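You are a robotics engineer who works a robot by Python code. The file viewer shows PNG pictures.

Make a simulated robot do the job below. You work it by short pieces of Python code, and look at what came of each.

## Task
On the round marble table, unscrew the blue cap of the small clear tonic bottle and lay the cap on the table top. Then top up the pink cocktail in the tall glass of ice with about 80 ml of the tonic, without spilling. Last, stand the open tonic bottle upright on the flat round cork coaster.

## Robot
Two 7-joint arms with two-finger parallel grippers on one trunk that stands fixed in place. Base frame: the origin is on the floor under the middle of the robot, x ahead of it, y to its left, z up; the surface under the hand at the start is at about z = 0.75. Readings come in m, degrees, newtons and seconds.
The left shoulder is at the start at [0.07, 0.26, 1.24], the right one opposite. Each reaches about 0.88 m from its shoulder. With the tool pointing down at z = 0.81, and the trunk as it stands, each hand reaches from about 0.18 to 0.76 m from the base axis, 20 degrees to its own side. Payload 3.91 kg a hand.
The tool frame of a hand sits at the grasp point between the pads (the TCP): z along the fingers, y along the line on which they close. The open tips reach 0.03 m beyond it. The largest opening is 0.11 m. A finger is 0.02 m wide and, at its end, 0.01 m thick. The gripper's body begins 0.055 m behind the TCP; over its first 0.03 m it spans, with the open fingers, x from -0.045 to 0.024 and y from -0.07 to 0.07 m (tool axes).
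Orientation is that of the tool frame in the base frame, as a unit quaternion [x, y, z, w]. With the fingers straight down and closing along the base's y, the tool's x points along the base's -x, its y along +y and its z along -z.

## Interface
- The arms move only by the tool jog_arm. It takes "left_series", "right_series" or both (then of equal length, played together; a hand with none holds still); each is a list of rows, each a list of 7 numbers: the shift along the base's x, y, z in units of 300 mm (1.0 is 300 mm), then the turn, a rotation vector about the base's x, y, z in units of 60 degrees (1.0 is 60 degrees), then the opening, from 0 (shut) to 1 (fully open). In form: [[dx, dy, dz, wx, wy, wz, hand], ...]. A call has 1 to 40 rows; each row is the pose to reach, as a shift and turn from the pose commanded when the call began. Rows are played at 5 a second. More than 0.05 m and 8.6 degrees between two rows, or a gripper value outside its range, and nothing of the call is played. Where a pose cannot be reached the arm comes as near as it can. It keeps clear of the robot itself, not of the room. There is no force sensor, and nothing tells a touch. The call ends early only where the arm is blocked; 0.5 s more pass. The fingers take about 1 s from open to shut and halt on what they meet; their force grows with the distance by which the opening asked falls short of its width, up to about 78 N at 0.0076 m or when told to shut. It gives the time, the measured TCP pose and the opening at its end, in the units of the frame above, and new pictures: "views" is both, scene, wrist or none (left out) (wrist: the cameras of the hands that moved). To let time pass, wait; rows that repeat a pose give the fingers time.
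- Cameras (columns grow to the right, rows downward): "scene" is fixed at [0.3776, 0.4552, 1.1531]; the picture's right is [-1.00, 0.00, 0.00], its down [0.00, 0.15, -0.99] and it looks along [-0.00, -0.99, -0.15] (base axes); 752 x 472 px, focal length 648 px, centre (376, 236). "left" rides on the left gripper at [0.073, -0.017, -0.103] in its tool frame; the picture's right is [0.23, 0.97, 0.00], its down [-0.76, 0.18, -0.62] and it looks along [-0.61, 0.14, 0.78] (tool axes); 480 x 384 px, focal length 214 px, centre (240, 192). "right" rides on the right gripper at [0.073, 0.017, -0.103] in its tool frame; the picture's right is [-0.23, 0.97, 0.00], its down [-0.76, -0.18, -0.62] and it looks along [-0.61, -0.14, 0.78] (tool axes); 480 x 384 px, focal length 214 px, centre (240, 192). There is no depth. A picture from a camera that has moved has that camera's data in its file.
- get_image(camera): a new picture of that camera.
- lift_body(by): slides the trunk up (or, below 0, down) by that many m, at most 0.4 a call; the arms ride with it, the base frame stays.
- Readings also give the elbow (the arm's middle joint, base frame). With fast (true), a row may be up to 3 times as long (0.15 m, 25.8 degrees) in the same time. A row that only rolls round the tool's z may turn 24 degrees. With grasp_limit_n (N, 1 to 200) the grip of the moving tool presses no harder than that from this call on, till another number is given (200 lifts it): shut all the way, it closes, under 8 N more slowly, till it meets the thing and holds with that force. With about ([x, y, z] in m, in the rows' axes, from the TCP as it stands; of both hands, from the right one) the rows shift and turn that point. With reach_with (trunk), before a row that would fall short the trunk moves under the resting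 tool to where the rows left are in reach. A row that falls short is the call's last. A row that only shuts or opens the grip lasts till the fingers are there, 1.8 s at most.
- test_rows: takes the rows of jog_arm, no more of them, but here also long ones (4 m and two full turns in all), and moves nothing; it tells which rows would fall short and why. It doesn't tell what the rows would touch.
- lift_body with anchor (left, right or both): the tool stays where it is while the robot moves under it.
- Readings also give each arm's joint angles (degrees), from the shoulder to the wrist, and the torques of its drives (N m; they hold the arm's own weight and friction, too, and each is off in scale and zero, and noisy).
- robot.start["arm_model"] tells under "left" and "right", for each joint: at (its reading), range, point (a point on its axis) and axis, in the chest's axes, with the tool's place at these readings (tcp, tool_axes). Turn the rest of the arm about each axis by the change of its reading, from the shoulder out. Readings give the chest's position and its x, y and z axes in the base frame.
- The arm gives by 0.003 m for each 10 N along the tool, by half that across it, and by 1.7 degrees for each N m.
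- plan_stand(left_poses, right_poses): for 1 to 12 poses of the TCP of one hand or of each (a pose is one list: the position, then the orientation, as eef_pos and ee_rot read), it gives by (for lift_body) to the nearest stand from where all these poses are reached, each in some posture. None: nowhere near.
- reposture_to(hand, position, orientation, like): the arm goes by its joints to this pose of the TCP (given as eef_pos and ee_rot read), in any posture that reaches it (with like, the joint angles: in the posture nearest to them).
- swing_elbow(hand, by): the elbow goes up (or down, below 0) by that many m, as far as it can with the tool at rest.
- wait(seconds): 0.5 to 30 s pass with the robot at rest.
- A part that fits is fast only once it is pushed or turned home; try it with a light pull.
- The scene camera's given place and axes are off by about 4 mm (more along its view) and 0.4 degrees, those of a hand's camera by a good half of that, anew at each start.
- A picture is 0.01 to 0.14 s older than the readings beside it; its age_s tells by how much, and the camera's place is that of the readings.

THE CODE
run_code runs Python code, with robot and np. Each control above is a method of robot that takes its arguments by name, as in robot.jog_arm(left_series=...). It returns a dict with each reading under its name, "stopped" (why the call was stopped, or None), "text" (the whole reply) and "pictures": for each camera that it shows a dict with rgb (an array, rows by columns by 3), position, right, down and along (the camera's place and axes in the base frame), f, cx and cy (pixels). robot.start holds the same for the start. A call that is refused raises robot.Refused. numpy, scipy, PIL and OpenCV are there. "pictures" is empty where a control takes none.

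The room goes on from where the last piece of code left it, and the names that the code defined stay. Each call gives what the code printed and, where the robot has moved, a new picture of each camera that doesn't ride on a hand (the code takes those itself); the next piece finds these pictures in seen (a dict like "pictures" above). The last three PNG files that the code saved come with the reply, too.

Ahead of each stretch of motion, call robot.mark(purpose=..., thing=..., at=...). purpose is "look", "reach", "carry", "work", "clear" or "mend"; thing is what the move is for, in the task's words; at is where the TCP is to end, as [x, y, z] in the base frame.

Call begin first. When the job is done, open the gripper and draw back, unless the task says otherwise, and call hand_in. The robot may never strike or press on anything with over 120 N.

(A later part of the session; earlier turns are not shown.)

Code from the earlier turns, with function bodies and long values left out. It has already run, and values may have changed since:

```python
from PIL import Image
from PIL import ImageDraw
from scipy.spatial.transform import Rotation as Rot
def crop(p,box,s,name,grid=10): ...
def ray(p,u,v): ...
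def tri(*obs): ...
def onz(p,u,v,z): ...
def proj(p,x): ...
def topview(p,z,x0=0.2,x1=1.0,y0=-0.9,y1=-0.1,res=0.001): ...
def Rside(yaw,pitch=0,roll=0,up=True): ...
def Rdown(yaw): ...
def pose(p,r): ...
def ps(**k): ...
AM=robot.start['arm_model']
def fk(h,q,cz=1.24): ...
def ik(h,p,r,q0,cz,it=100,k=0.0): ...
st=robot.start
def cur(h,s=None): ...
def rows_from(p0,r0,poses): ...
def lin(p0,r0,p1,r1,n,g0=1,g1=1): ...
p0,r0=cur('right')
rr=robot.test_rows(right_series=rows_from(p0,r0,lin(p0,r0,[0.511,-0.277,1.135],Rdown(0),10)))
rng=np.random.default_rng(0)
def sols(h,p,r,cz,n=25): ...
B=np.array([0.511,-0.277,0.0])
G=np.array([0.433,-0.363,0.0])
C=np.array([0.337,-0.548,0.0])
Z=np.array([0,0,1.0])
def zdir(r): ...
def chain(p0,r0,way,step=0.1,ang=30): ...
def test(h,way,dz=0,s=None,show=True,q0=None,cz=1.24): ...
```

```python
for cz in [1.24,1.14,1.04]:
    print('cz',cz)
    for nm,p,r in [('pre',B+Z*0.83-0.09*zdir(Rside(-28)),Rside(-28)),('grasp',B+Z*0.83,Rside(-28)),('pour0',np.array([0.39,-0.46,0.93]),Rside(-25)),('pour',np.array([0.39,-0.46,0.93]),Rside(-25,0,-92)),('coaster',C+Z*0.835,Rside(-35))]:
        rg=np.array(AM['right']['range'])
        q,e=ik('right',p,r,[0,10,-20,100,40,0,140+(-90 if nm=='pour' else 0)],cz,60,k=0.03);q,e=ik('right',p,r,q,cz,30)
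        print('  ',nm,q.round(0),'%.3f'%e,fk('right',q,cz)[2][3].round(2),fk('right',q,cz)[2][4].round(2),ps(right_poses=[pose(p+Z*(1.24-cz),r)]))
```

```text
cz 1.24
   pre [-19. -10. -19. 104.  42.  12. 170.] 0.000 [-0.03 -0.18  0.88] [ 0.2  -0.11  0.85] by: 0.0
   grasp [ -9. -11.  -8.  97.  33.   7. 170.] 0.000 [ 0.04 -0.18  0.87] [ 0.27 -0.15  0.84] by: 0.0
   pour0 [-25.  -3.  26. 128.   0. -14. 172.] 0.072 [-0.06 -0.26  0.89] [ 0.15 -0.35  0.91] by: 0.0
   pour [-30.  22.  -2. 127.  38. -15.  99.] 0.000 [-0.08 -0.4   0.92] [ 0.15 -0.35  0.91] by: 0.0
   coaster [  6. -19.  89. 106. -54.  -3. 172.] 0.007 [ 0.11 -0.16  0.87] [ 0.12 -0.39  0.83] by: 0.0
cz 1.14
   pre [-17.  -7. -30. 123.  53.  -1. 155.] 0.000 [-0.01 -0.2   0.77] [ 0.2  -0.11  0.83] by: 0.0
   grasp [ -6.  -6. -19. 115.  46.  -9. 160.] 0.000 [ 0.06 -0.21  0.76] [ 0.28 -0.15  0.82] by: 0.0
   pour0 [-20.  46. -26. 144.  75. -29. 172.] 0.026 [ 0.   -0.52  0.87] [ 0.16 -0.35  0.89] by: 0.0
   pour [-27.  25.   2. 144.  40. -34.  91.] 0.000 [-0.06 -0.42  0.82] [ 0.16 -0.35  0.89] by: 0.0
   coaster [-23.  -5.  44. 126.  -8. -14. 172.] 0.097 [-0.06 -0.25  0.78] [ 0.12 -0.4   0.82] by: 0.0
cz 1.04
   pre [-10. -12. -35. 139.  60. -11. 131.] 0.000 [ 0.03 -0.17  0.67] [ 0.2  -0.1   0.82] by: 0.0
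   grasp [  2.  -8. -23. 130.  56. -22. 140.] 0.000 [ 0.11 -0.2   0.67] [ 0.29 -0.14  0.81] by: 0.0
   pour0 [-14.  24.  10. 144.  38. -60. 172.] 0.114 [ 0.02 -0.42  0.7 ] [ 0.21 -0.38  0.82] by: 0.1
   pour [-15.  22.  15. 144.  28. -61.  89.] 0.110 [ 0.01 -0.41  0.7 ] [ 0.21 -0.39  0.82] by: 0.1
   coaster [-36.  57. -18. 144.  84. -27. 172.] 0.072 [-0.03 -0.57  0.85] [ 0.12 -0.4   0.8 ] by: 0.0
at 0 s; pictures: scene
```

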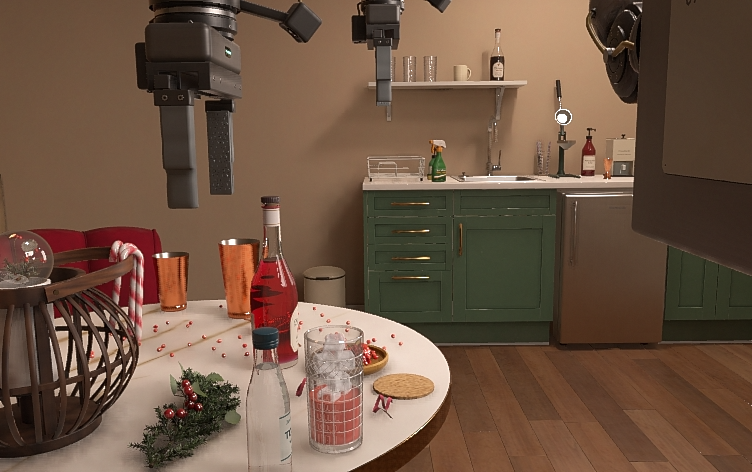

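```python
def rows_from(p0,r0,poses):
    out=[];prev=np.zeros(3)
    for p,r,g in poses:
        v=(r*r0.inv()).as_rotvec(); n=np.linalg.norm(v)
        if n>1e-6:
            v=min([v/n*(n+2*np.pi*k) for k in (-2,-1,0,1)],key=lambda w:np.linalg.norm(w-prev))
        prev=v
        out.append([*map(float,(np.array(p)-p0)/0.3),*map(float,np.degrees(v)/60),float(g)])
    return out
K=np.array([0.535,-0.465,0])
for dz in [-0.12,-0.15,-0.18]:
    print('dz',dz)
    test('right',[(B+Z*1.0,Rdown(0)),(B+Z*0.937,Rdown(0))]+[(B+Z*0.937,Rdown(a)) for a in (90,180,270,320)]+[(B+Z*0.985,Rdown(320)),(K+Z*0.95,Rdown(190)),(K+Z*0.782,Rdown(150)),(K+Z*1.05,Rdown(140)),(B+Z*1.01,Rdown(140)),(B+Z*0.95,Rdown(140)),(np.array([0.52,-0.45,0.97]),Rdown(140)),(C+Z*0.94,Rdown(140))],dz,show=(dz==-0.15))
    for yaw in [-50,-60]:
        r=Rside(yaw); a=np.radians(yaw+90); T=G+0.105*np.array([np.cos(a),np.sin(a),0])
        test('left',[(B+Z*0.82-0.1*zdir(r),r),(B+Z*0.82,r),(T+Z*0.89,Rside(yaw,0,45)),(T+Z*0.93,Rside(yaw,0,95)),(T+Z*0.89,Rside(yaw,0,45)),(B+Z*0.835,r)],dz,show=(dz==-0.15))
```

```text
dz -0.12
36 rows: every row is in reach
14 rows: every row is in reach
15 rows: every row is in reach
dz -0.15
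35 rows: every row is in reach
     [-45. 147.  50. 106. -67.  33. 158.] err 0.016 elbow [ 0.32 -0.45  1.31]
     [-53. 147.  53. 108. -66.  24. 160.] err 0.002 elbow [ 0.35 -0.45  1.27]
     [-53. 147.  52. 108. -65.  24.  71.] err 0.004 elbow [ 0.35 -0.45  1.27]
     [-53. 147.  52. 108. -65.  24. -19.] err 0.004 elbow [ 0.35 -0.45  1.27]
     [ -53.  147.   52.  108.  -65.   24. -109.] err 0.004 elbow [ 0.35 -0.45  1.27]
     [ -53.  147.   51.  108.  -65.   24. -159.] err 0.005 elbow [ 0.34 -0.45  1.27]
     [ -48.  147.   54.  106.  -69.   30. -162.] err 0.007 elbow [ 0.33 -0.44  1.3 ]
     [-47. 137.  34.  89. -67.  30. -63.] err 0.000 elbow [ 0.3  -0.51  1.27]
     [-66. 135.  33.  89. -51.  17. -18.] err 0.007 elbow [ 0.34 -0.51  1.18]
     [-36. 145.  25.  83. -69.  45. -19.] err 0.000 elbow [ 0.28 -0.46  1.33]
     [-45. 147.  53. 105. -70.  33.  17.] err 0.013 elbow [ 0.32 -0.45  1.31]
     [-52. 147.  53. 108. -67.  25.  20.] err 0.002 elbow [ 0.34 -0.45  1.28]
     [-43. 137.  34.  94. -68.  31.  -9.] err 0.000 elbow [ 0.28 -0.5   1.29]
     [ -3. 111.   5. 119. -82.  19. -18.] err 0.000 elbow [ 0.11 -0.61  1.22]
14 rows: every row is in reach
     [  40.    2.  -96.   99.   41.  -30. -153.] err 0.000 elbow [0.31 0.24 0.8 ]
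     [  46.  -10.  -92.   77.   31.  -25. -139.] err 0.000 elbow [0.33 0.17 0.83]
     [  65.  -13. -105.   81.   34.  -40. -165.] err 0.000 elbow [0.39 0.15 0.93]
     [  94.  -21. -131.   85.   31.  -57. -172.] err 0.000 elbow [0.42 0.1  1.09]
     [  77.  -16. -121.   80.   38.  -47. -147.] err 0.000 elbow [0.41 0.13 0.99]
     [  59.  -11. -109.   78.   39.  -34. -123.] err 0.000 elbow [0.38 0.16 0.89]
15 rows: every row is in reach
     [  45.    7.  -92.   99.   25.  -22. -141.] err 0.000 elbow [0.34 0.28 0.82]
     [  49.   -6.  -90.   77.   20.  -16. -133.] err 0.000 elbow [0.35 0.19 0.84]
     [  66.  -12. -103.   76.   24.  -26. -158.] err 0.000 elbow [0.4  0.16 0.94]
     [  93.  -19. -131.   79.   32.  -40. -172.] err 0.000 elbow [0.42 0.11 1.09]
     [  75.  -14. -116.   75.   30.  -30. -144.] err 0.000 elbow [0.42 0.14 0.99]
     [  60.   -7. -105.   78.   29.  -22. -120.] err 0.000 elbow [0.39 0.18 0.89]
dz -0.18
35 rows: every row is in reach
14 rows: every row is in reach
15 rows: every row is in reach
at 0 s; pictures: scene
```

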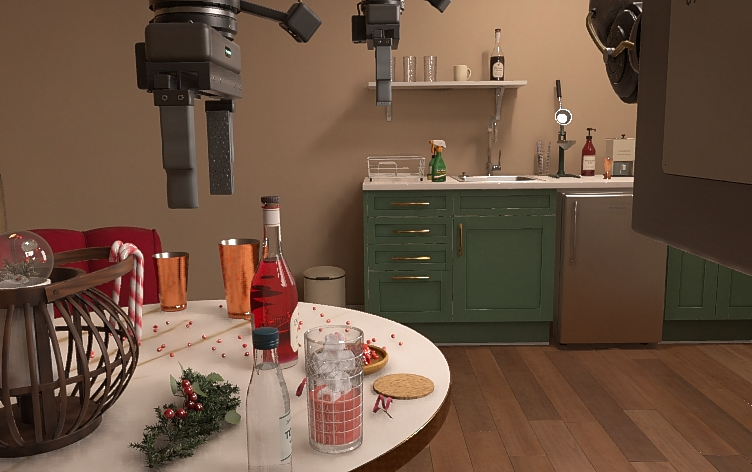

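```python
robot.mark(purpose='reach',thing='tonic bottle',at=[0.511,-0.277,0.82])
st=robot.lift_body(by=-0.17)
print(st['text'])
CMD={h:[np.array(st[h+'_eef_pos']),Rdown(0),1.0] for h in ['left','right']}
def smooth(n,ease=0.25):
    # trapezoid-like time law, n rows
    t=(np.arange(n)+0.5)/n
    v=np.minimum(1,np.minimum(t,1-t)/ease); v=np.sin(v*np.pi/2)
    s=np.cumsum(v); return s/s[-1]
def spline_path(h,way,n,ease=0.25,start=None):
    # way: list of (p,r,g); smooth curve through the waypoints
    from scipy.interpolate import PchipInterpolator
    p0,r0,g0=start or CMD[h]
    ps_=[p0]+[np.array(w[0],float) for w in way]; gs=[g0]+[w[2] for w in way]
    rv=[np.zeros(3)]+[np.radians(np.array(x[3:6])*60) for x in rows_from(p0,r0,way)]
    d=[max(np.linalg.norm(ps_[i+1]-ps_[i])/0.035,np.degrees(np.linalg.norm(rv[i+1]-rv[i]))/7,1e-3) for i in range(len(way))]
    u=np.r_[0,np.cumsum(d)];u/=u[-1]
    f=PchipInterpolator(u,np.c_[np.array(ps_),np.array(rv),gs])
    return [(y[:3],Rot.from_rotvec(y[3:6])*r0,float(np.clip(y[6],0,1))) for y in f(smooth(n,ease))]
def play(left=None,right=None,dry=False,**kw):
    global st
    a={}
    for h,path in (('left',left),('right',right)):
        if path: a[h+'_series']=rows_from(CMD[h][0],CMD[h][1],path)
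    if dry: return robot.test_rows(**a)['text']
    st=robot.jog_arm(**a,**kw)
    for h,path in (('left',left),('right',right)):
        if path: CMD[h]=[np.array(path[-1][0]),path[-1][1],path[-1][2]]
    rep(); return st
def rep():
    print('t',st['t'],'stopped',st['stopped'],'chest',st.get('chest position'))
    for h in ['left','right']:
        p,r=cur(h); print(h,p,'err mm',((p-CMD[h][0])*1000).round(1),'deg',np.degrees((r*CMD[h][1].inv()).as_rotvec()).round(2),'w',st[h+'_width'],'q',st[h+'_joint angles'],'tau',st[h+'_joint torques'])
def handpts(p,r,w):
    pts=[]
    for sy in (-1,1):
        for x in (-0.012,0.012):
            for z in np.linspace(-0.055,0.03,5): pts.append([x,sy*(w/2+0.012),z]);pts.append([x,sy*w/2,z])
    for x in (-0.045,-0.01,0.024):
        for y in np.linspace(-0.07,0.07,5): pts+= [[x,y,-0.055],[x,y,-0.085]]
    for a in np.linspace(0,6.28,8,endpoint=False):
        for z in (-0.12,-0.16,-0.2): pts.append([0.05*np.cos(a),0.05*np.sin(a),z])
    for x in (0.05,0.105):
        for y in (-0.04,0.04):
            for z in (-0.095,-0.14): pts.append([x,y,z])
    return r.apply(np.array(pts))+p
def dcyl(pts,c,rad,z0,z1):
    dr=np.hypot(pts[:,0]-c[0],pts[:,1]-c[1])-rad; dz=np.maximum(pts[:,2]-z1,z0-pts[:,2])
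    return np.where((dr>0)&(dz>0),np.hypot(dr,dz),np.maximum(dr,dz)).min()
OBS={'bottle':(B,0.026,0.75,0.93),'glass':(G,0.04,0.75,0.902),'red':([0.56,-0.668],0.042,0.75,1.05),'table':([0.76,-0.655],0.505,0.70,0.75),'lantern':([0.85,-0.40],0.14,0.75,1.03)}
def clear(path):
    return {k:round(min(dcyl(handpts(p,r,g*0.11),*o) for p,r,g in path),3) for k,o in OBS.items()}
YL=-52; rL=Rside(YL)
lp=spline_path('left',[(B+Z*0.822-0.085*zdir(rL),rL,0.76)],28)
rp=spline_path('right',[(np.array([0.505,-0.31,1.005]),Rdown(0),0.62)],28)
print(clear(lp),clear(rp))
from scipy.spatial.distance import cdist
print('hands',min(cdist(handpts(a[0],a[1],a[2]*.11),handpts(b[0],b[1],b[2]*.11)).min() for a,b in zip(lp,rp)))
print(play(lp,rp,dry=True))
```

```text
t: 2.7
left_eef_pos: [0.5222, -0.0782, 0.9621]
left_ee_rot: [0.0, 1.0, 0.0, 0.0]
left_width: 0.1097
left_joint angles: [129.8, -17.8, -127.1, 74.4, -48.8, 48.9, -172.1]
left_joint torques: [18.06, 9.95, 2.39, -1.99, -0.07, 0.24, -0.12]
left_elbow: [0.3528, 0.122, 1.2805]
right_eef_pos: [0.3681, -0.5266, 1.0618]
right_ee_rot: [0.0, 1.0, 0.002, 0.001]
right_width: 0.11
right_joint angles: [-3.5, 134.4, 6.1, 107.9, -74.3, 42.1, 117.9]
right_joint torques: [8.63, 12.84, 5.93, -3.79, 0.17, -0.25, -0.12]
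right_elbow: [0.1178, -0.524, 1.3372]
trunk travel left (down, up): [-0.58, 0.36]
chest position: [0.0001, -0.0002, 1.0694]
chest axes: [[1.0, 0.0, 0.0], [0.0, 1.0, 0.0002], [0.0, -0.0002, 1.0]]
{'bottle': np.float64(0.043), 'glass': np.float64(0.056), 'red': np.float64(0.378), 'table': np.float64(0.06), 'lantern': np.float64(0.232)} {'bottle': np.float64(0.045), 'glass': np.float64(0.076), 'red': np.float64(0.135), 'table': np.float64(0.225), 'lantern': np.float64(0.163)}
hands 0.1492197935523226
every row is in reach
at 3 s; pictures: scene
```

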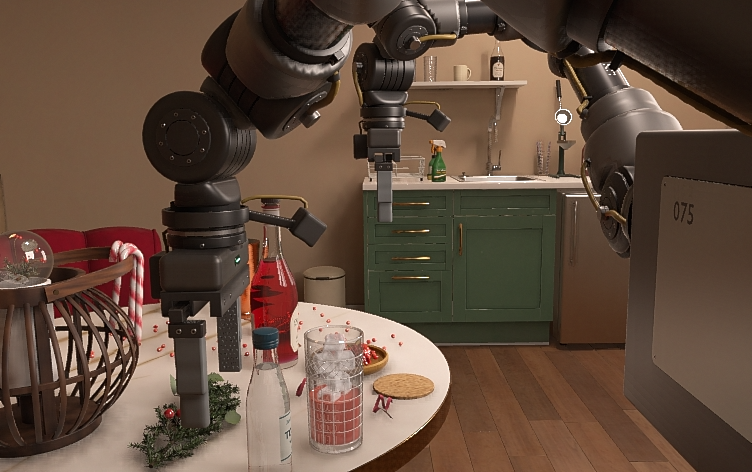

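```python
def snap(*cams,s=2,save=True):
    out={}
    for c in cams:
        p=robot.get_image(camera=c)['pictures'][c]; out[c]=p
        if save:
            im=Image.fromarray(p['rgb']); im.resize((im.width*s,im.height*s),Image.LANCZOS).save(c+'.png')
    return out
P1=snap('left','right'); P1['scene']=seen['scene']
```

```text
at 3 s; pictures: left.png, right.png
```

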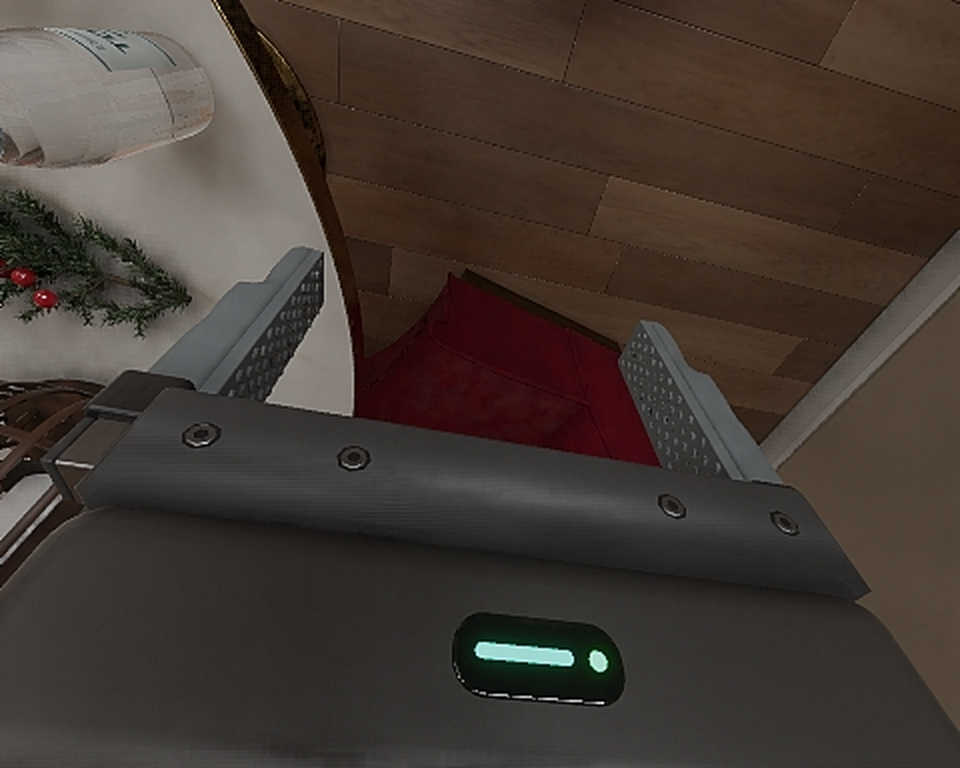

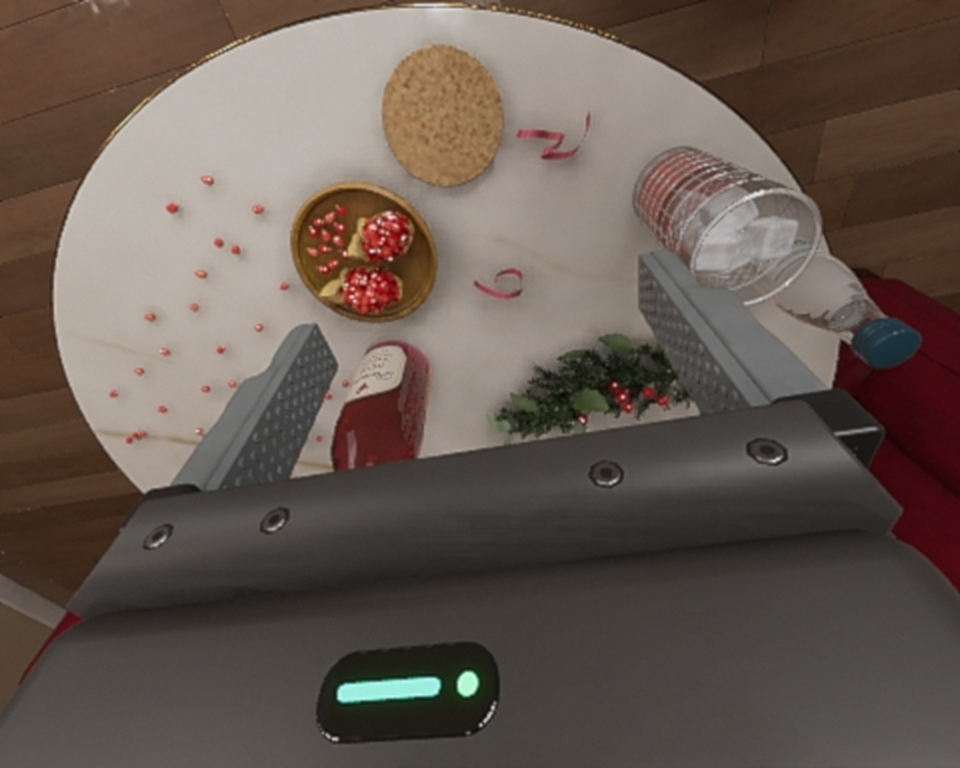

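```python
rp=spline_path('right',[(np.array([0.511,-0.279,0.99]),Rdown(0),0.55)],28)
print(clear(rp),'hands',min(cdist(handpts(a[0],a[1],a[2]*.11),handpts(b[0],b[1],b[2]*.11)).min() for a,b in zip(lp,rp)))
t=play(lp,rp,dry=True);print(t)
if t.startswith('every'):
    robot.mark(purpose='reach',thing='tonic bottle and its blue cap',at=[float(v) for v in lp[-1][0]])
    play(lp,rp)
    P2=snap('left','right')
```

```text
{'bottle': np.float64(0.03), 'glass': np.float64(0.066), 'red': np.float64(0.136), 'table': np.float64(0.21), 'lantern': np.float64(0.159)} hands 0.12721555863216705
every row is in reach
t 8.9 stopped None chest [0.0002, -0.0001, 1.0695]
left [ 0.4585 -0.209   0.8223] err mm [-0.2  1.   0.3] deg [0.22 0.07 0.17] w 0.084 q [45.2, 1.2, -95.6, 99.5, 37.2, -32.7, -147.2] tau [14.12, -5.03, 5.99, 8.49, 0.96, 1.08, -0.14]
right [ 0.5134 -0.279   0.9899] err mm [ 2.4  0.  -0.1] deg [ 0.11  0.   -0.23] w 0.0607 q [-49.2, 146.9, 59.9, 103.3, -76.6, 31.1, 155.1] tau [18.36, 3.27, 6.67, -2.68, 0.16, -0.15, -0.2]
at 9 s; pictures: scene, left.png, right.png
```

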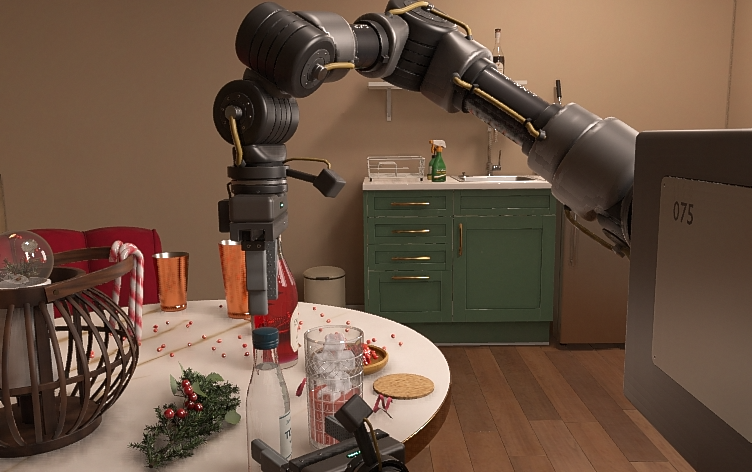

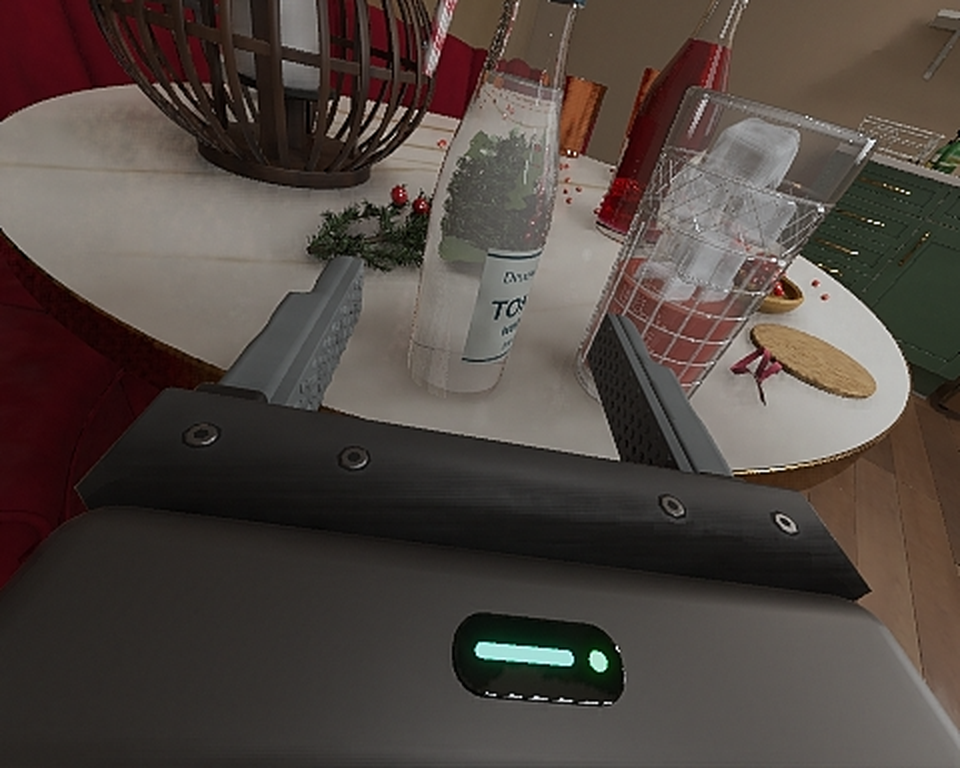

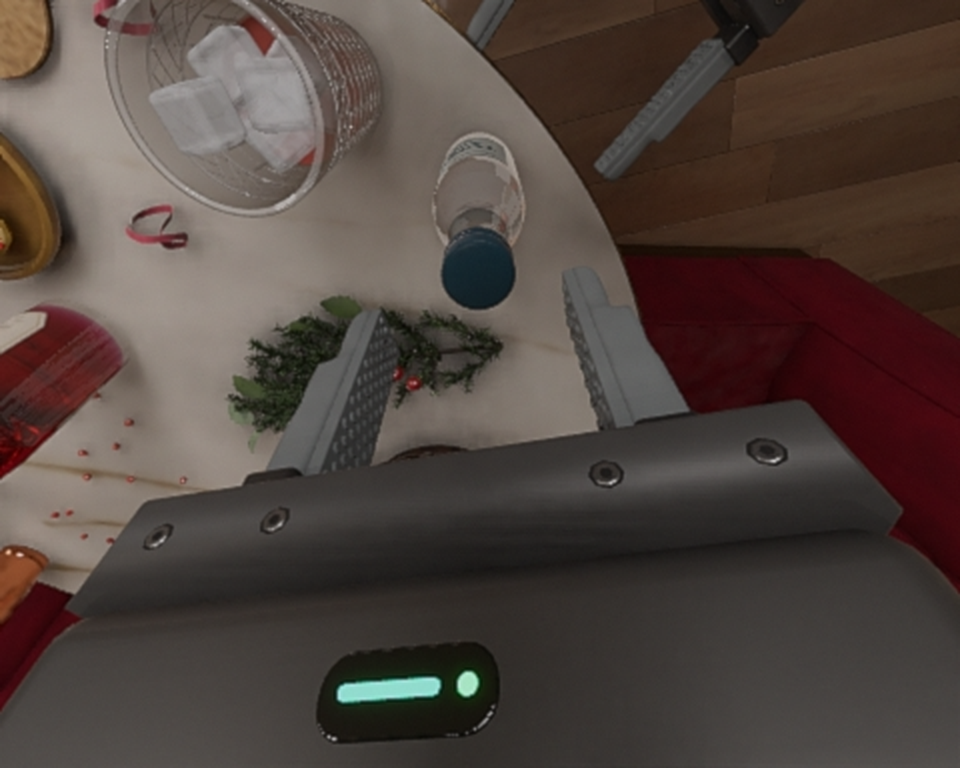

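```python
P2['scene']=seen['scene']
def circ(c,z,r,n=60):
    a=np.linspace(0,2*np.pi,n); return np.c_[c[0]+r*np.cos(a),c[1]+r*np.sin(a),np.full(n,z)]
def over(p,box,s,name,curves=(),pts=()):
    im=crop(p,box,s,name); d=ImageDraw.Draw(im)
    for cv_ in curves:
        uv=[tuple((proj(p,x)-box[:2])*s) for x in cv_]; d.line(uv,fill=(0,255,0),width=1)
    for x in pts:
        u,v=(proj(p,x)-box[:2])*s; d.ellipse([u-3,v-3,u+3,v+3],outline=(255,0,255))
    im.save(name); return im
def tips(h,s=None):
    s=s or st; p,r=cur(h,s); w=s[h+'_width']
    return [p+r.apply([x,y*w/2,0.03]) for x in (-0.01,0.01) for y in (-1,1)]
cv=[circ(B,0.929,0.0152),circ(B,0.911,0.0152),circ(B,0.888,0.015),circ(B,0.845,0.026),circ(B,0.755,0.026),circ(G,0.90,0.039),circ(G,0.752,0.036),circ(C,0.755,0.05)]
over(P2['left'],(150,0,450,220),5,'a.png',cv,tips('left')+tips('right'))
over(P2['right'],(40,0,330,190),5,'b.png',cv,tips('left')+tips('right'))
over(P2['scene'],(220,270,460,472),5,'c.png',cv,tips('left')+tips('right'))
```

```text
at 9 s; pictures: a.png, b.png, c.png
```

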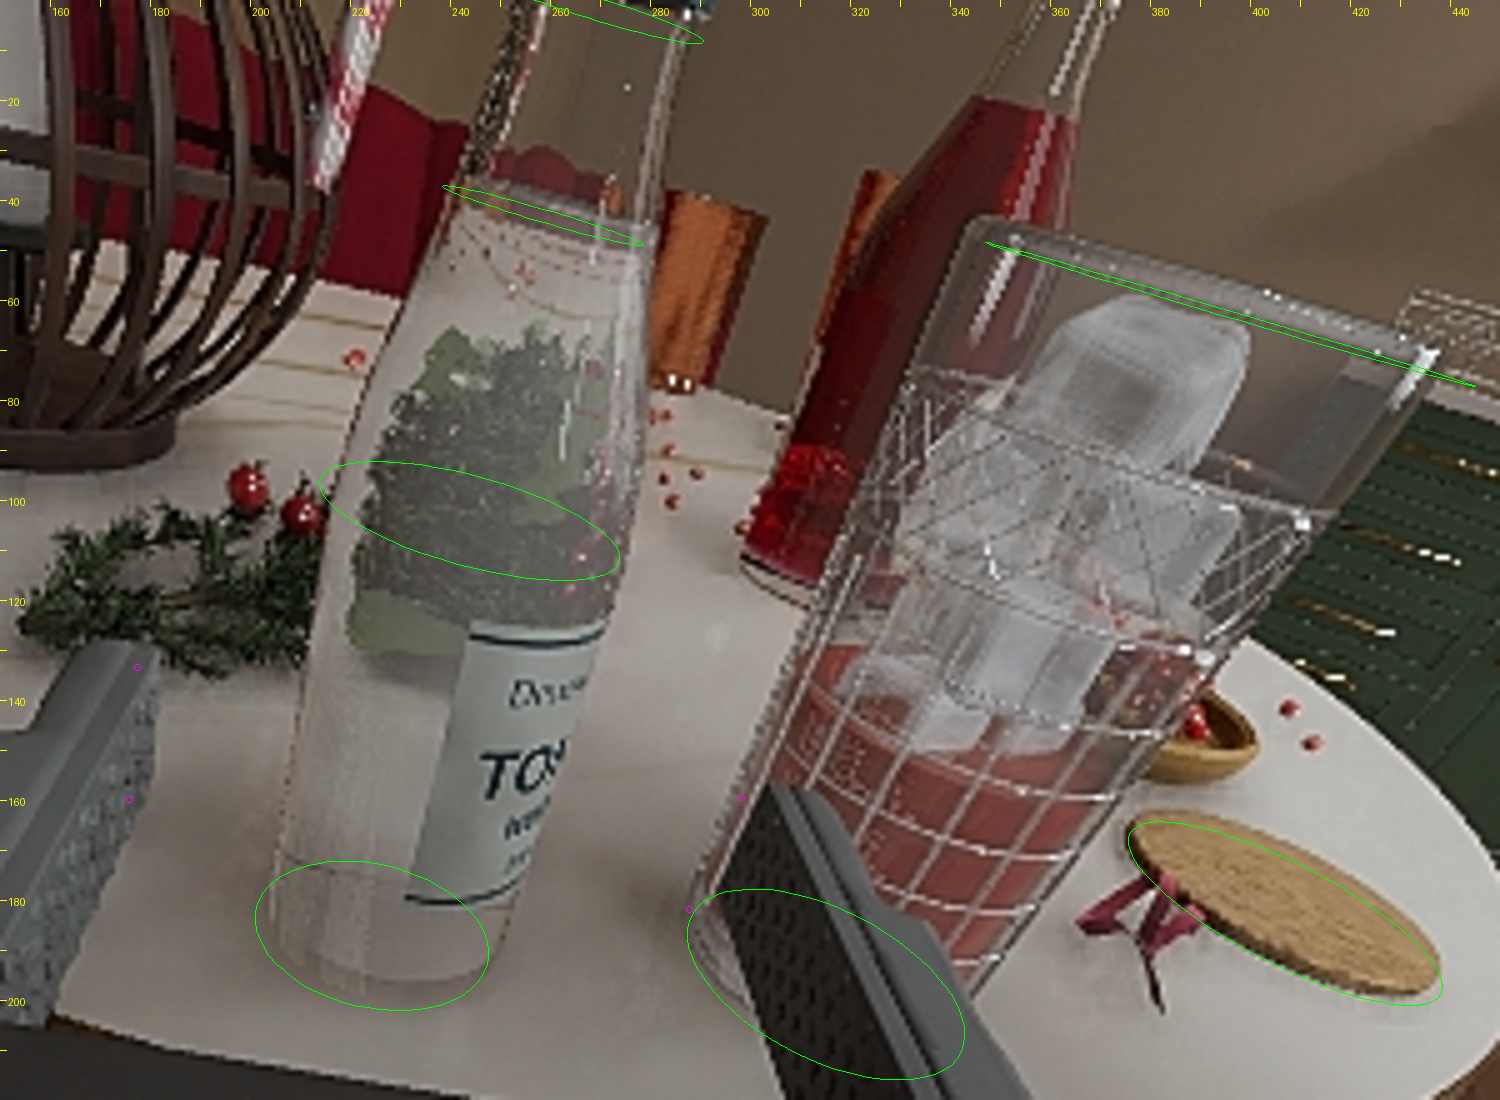

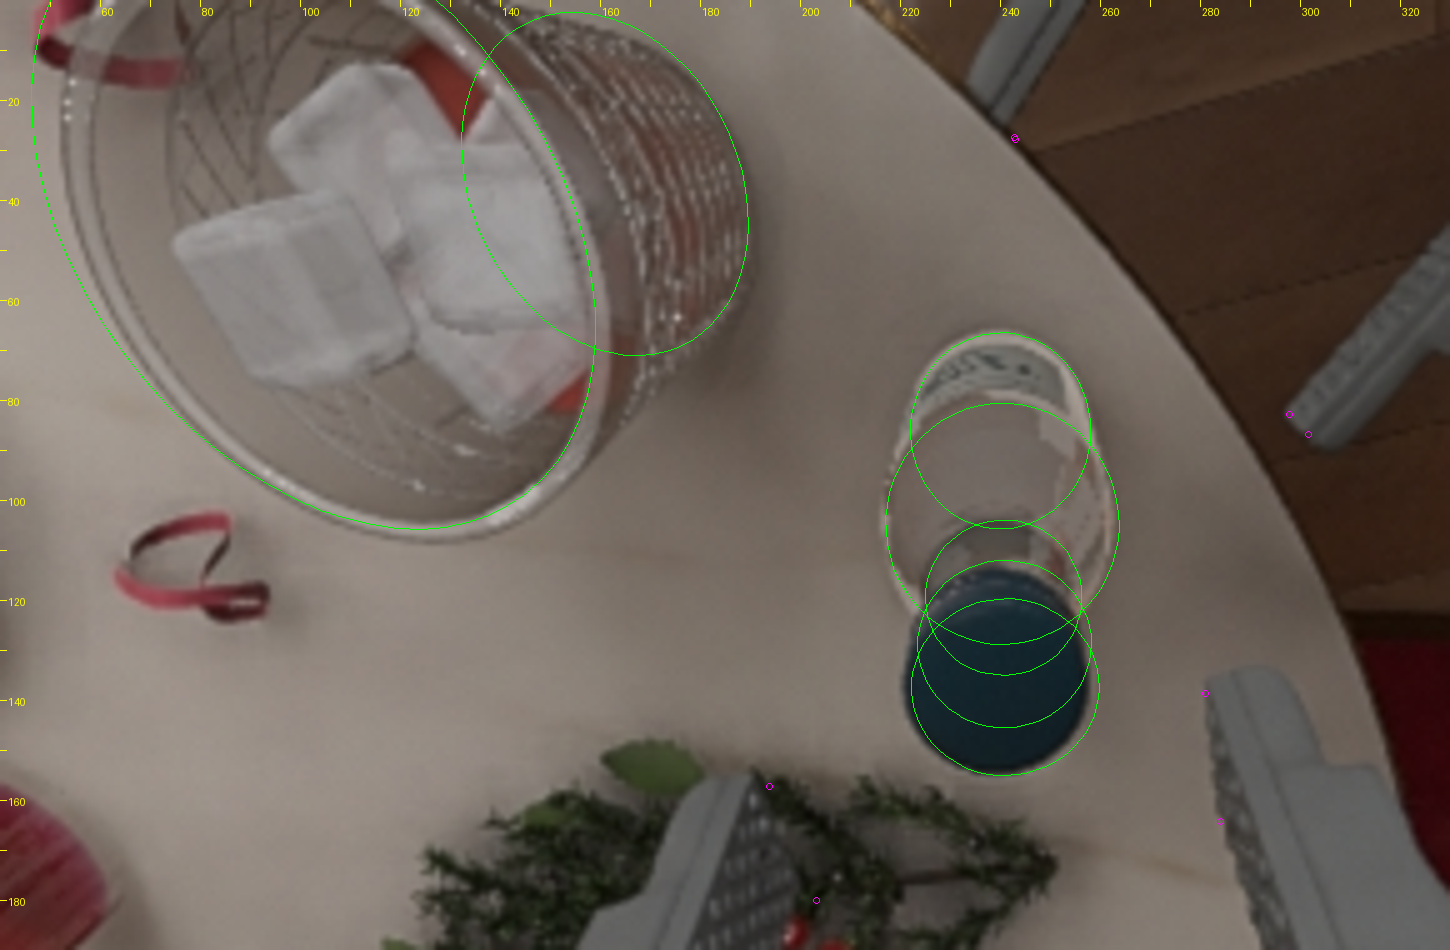

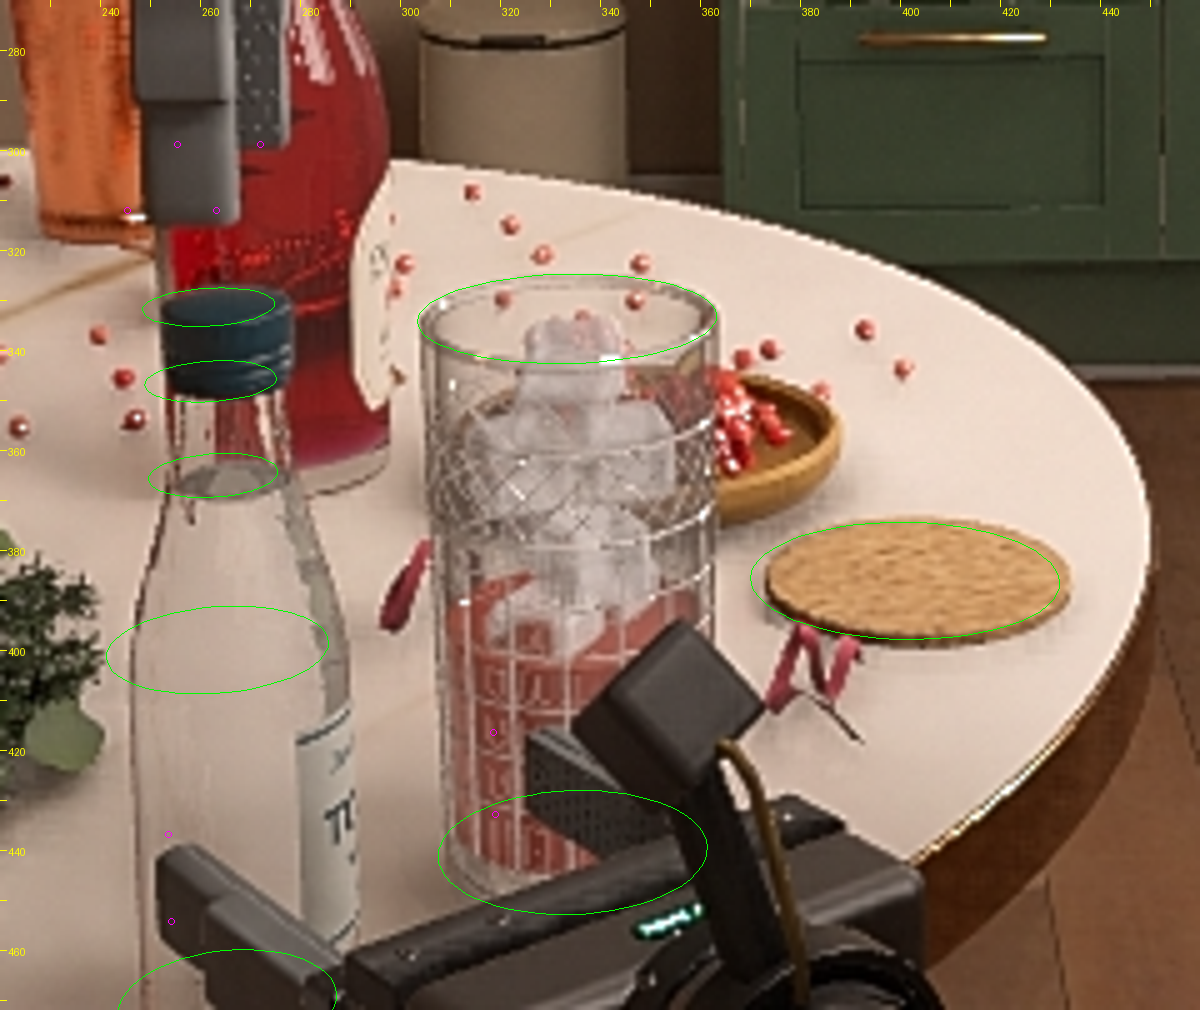

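```python
B=np.array([0.5112,-0.2773,0]); G=np.array([0.4345,-0.361,0])
lp=spline_path('left',[(B+Z*0.822,rL,0.76)],9,0.4); rp=spline_path('right',[(B+Z*0.937,Rdown(0),0.5)],9,0.4)
lp+=[(lp[-1][0],rL,0.0)]; rp+=[rp[-1]]
print(clear(lp[:-1]))
t=play(lp,rp,dry=True);print(t)
if t.startswith('every'):
    robot.mark(purpose='reach',thing='tonic bottle and its blue cap',at=[float(v) for v in lp[-1][0]])
    play(lp,rp)
    P3=snap('left','right')
```

```text
{'bottle': np.float64(0.016), 'glass': np.float64(0.021), 'red': np.float64(0.3), 'table': np.float64(0.027), 'lantern': np.float64(0.168)}
every row is in reach
t 12.3 stopped None chest [0.0004, -0.0001, 1.0689]
left [ 0.511  -0.2776  0.8231] err mm [-0.2 -0.3  1.1] deg [ 0.07 -0.04  0.25] w 0.0502 q [48.6, -8.7, -91.5, 80.2, 28.5, -26.8, -137.5] tau [14.21, -8.54, 4.77, 8.62, 0.86, 1.14, -0.26]
right [ 0.5135 -0.277   0.9364] err mm [ 2.3  0.3 -0.6] deg [0.11 0.   0.23] w 0.055 q [-53.2, 146.6, 56.4, 106.7, -70.2, 25.6, 158.6] tau [18.96, 3.07, 7.04, -2.54, 0.06, -0.12, -0.2]
at 12 s; pictures: scene, left.png, right.png
```

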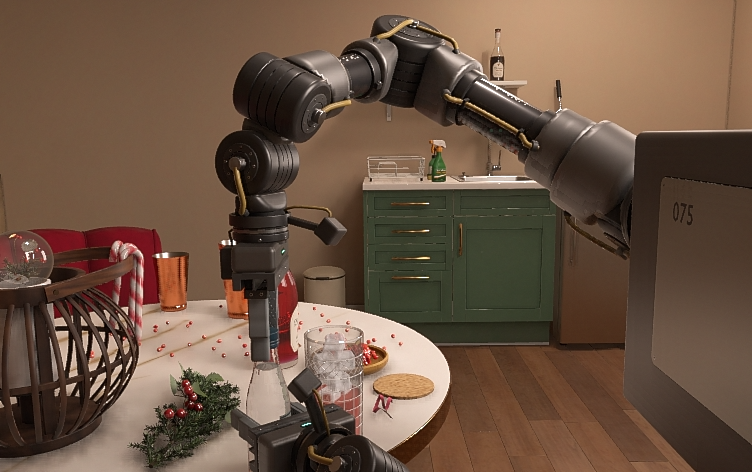

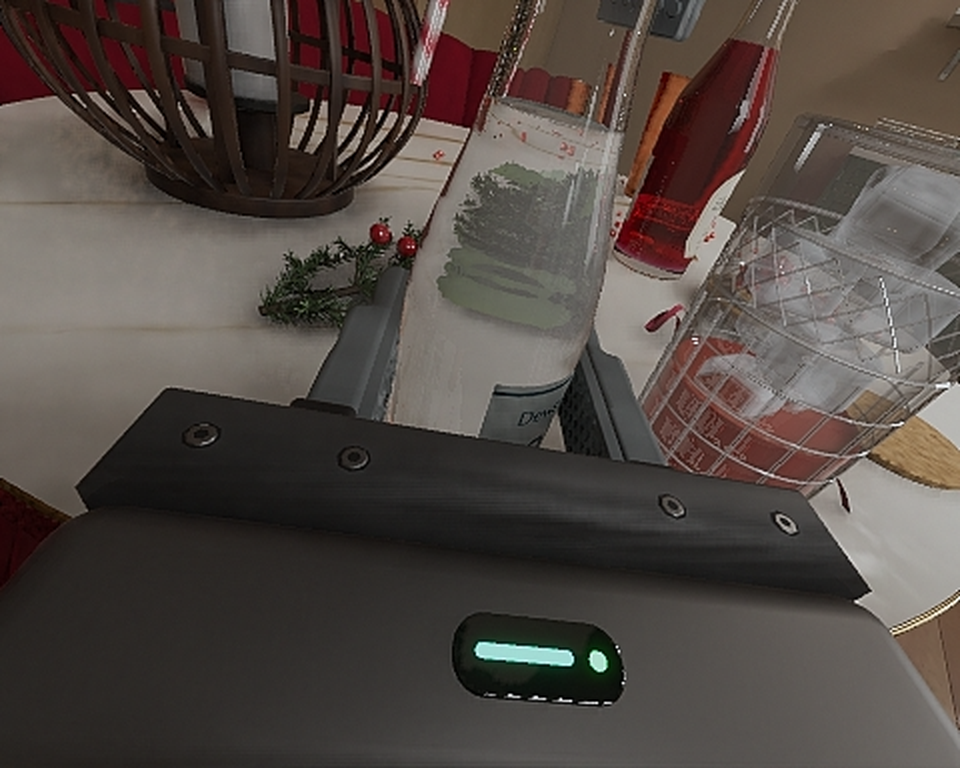

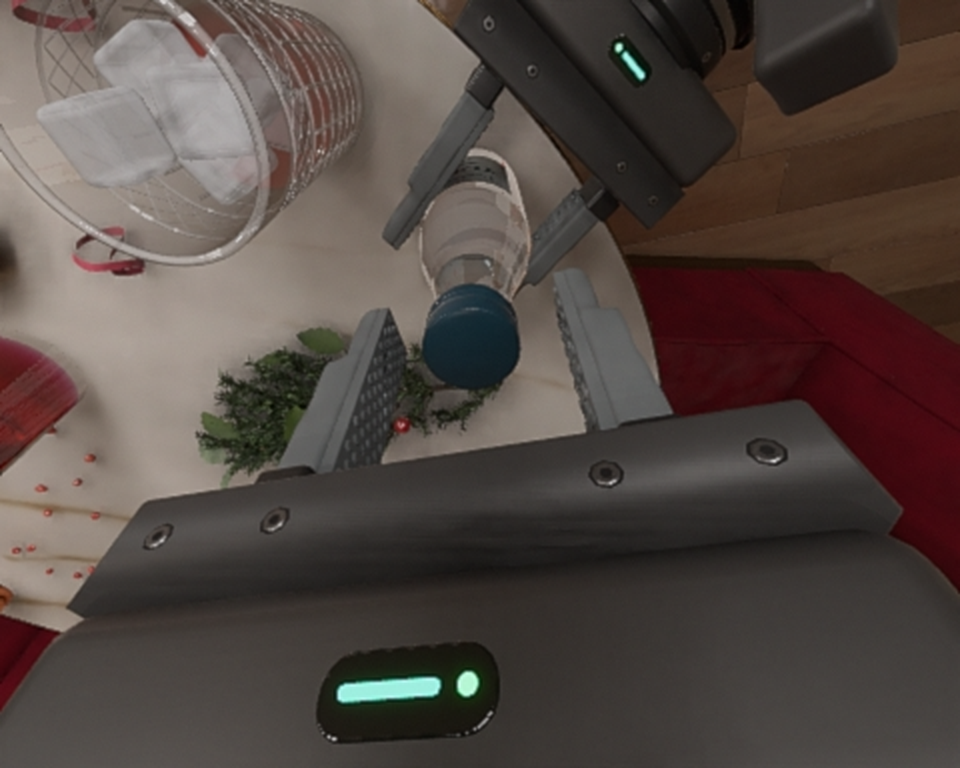

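```python
P3['scene']=seen['scene']; st3=st
cv=[circ(B,0.930,0.0152),circ(B,0.911,0.0152),circ(B,0.888,0.015),circ(B,0.845,0.026),circ(B,0.755,0.026),circ(G,0.90,0.039),circ(G,0.752,0.036)]
over(P3['right'],(170,60,320,210),7,'b.png',cv,tips('left')+tips('right'))
over(P3['scene'],(220,290,330,430),7,'c.png',cv,tips('left')+tips('right'))
```

```text
at 12 s; pictures: b.png, c.png
```

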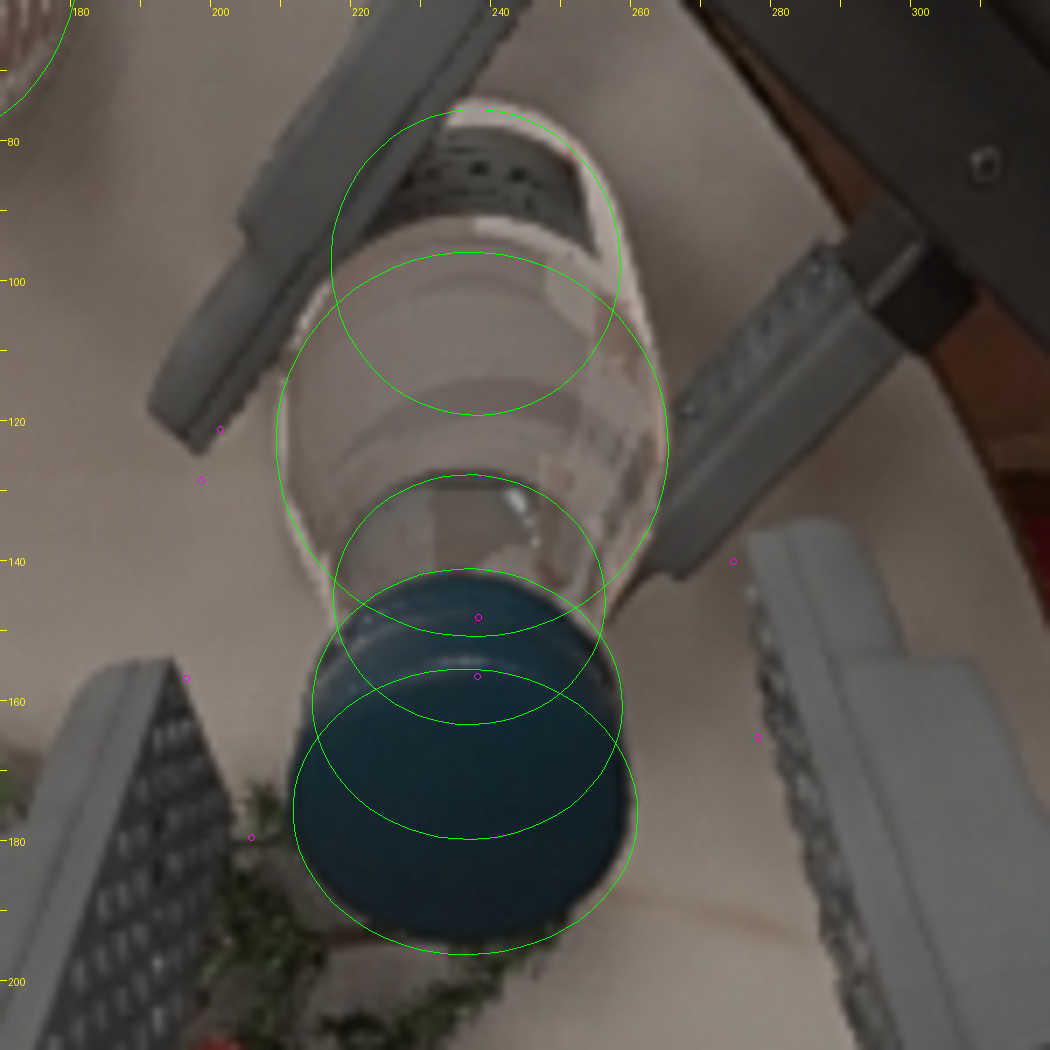

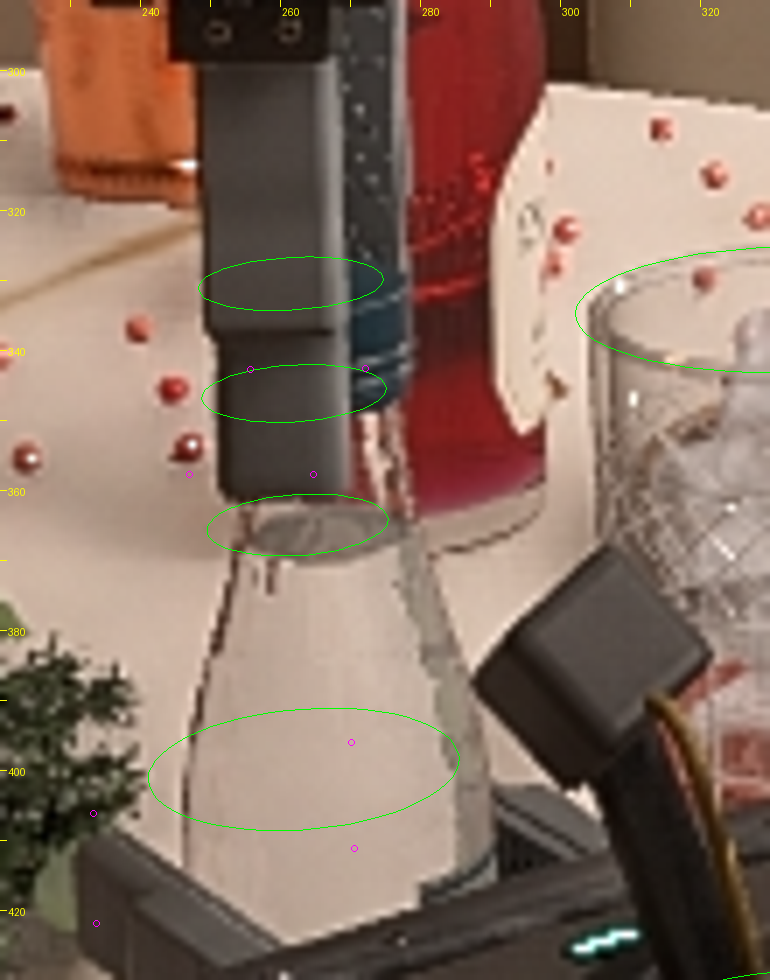

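```python
pc=np.array([0.5096,-0.2775,0.9405])
robot.mark(purpose='reach',thing='blue cap',at=[0.5115,-0.2773,0.940])
play(None,[(pc,Rdown(0),0.4),(pc,Rdown(0),0.0)])
P4=snap('right')
path=[(pc+Z*0.003*s,Rdown(322*s),0.0) for s in smooth(40,0.05)]
print(np.diff([0]+list(smooth(40,0.05)*322)).max(), play(None,path,dry=True))
```

```text
t 13.6 stopped None chest [0.0004, -0.0002, 1.0689]
left [ 0.5101 -0.2777  0.8221] err mm [-1.1 -0.4  0.1] deg [ 0.11 -0.14 -0.01] w 0.0502 q [48.6, -8.7, -91.5, 80.3, 28.6, -26.8, -137.6] tau [15.29, -7.61, 5.31, 7.78, 0.74, 0.85, -0.15]
right [ 0.5106 -0.2773  0.9398] err mm [ 1.   0.2 -0.7] deg [0.11 0.   0.23] w 0.0295 q [-52.7, 146.5, 56.4, 106.9, -70.4, 26.0, 158.7] tau [18.6, 3.88, 7.56, -2.69, 0.26, 0.11, -0.2]
8.33913318972936 every row is in reach
at 14 s; pictures: scene, right.png
```

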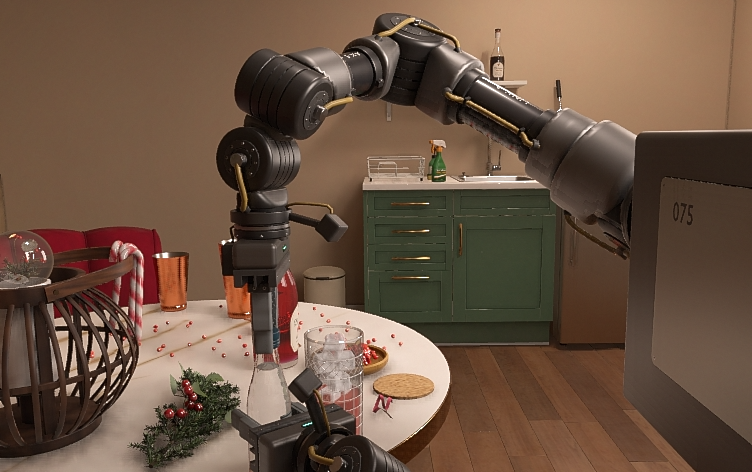

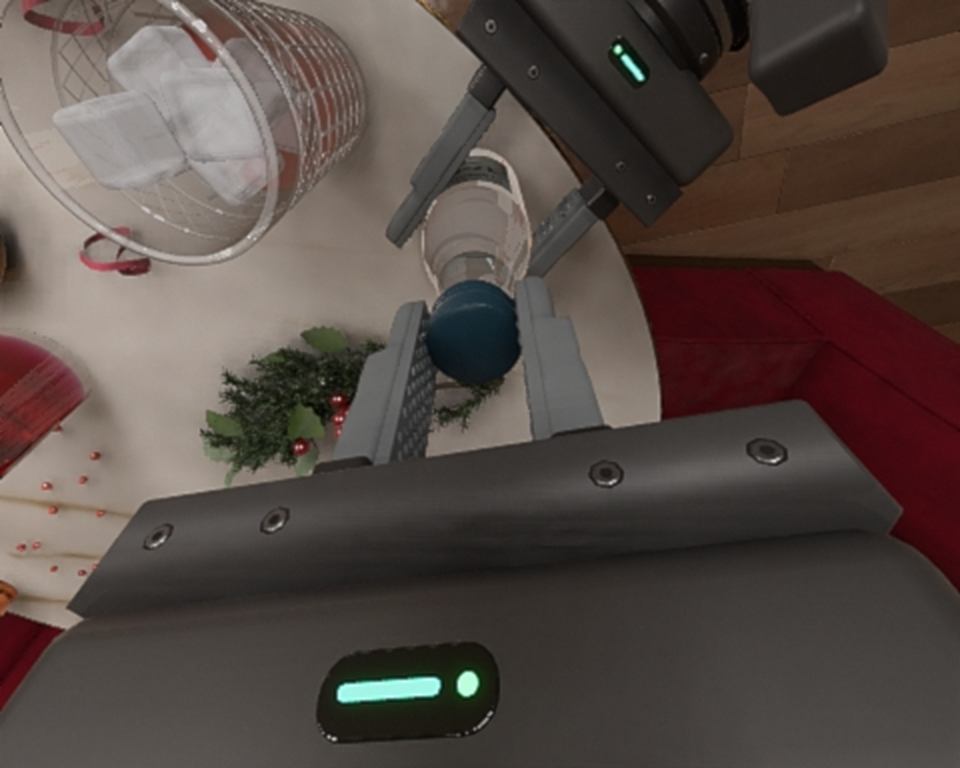

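```python
robot.mark(purpose='work',thing='unscrew the blue cap',at=[0.511,-0.277,0.943])
play(None,path)
P5=snap('left','right')
```

```text
t 22.1 stopped None chest [0.0, -0.0001, 1.0692]
left [ 0.5097 -0.2772  0.8222] err mm [-1.5  0.1  0.2] deg [-0.07  0.04  0.1 ] w 0.0504 q [48.4, -8.6, -91.5, 80.3, 28.7, -26.7, -137.5] tau [15.52, -8.45, 5.79, 7.86, 0.88, 0.9, -0.4]
right [ 0.5114 -0.2768  0.9442] err mm [1.8 0.7 0.7] deg [ 0.07 -0.15  0.08] w 0.0295 q [-51.9, 146.8, 55.8, 107.1, -69.9, 26.4, -163.0] tau [17.87, 4.32, 7.13, -2.18, 0.63, -0.04, -0.21]
at 22 s; pictures: scene, left.png, right.png
```

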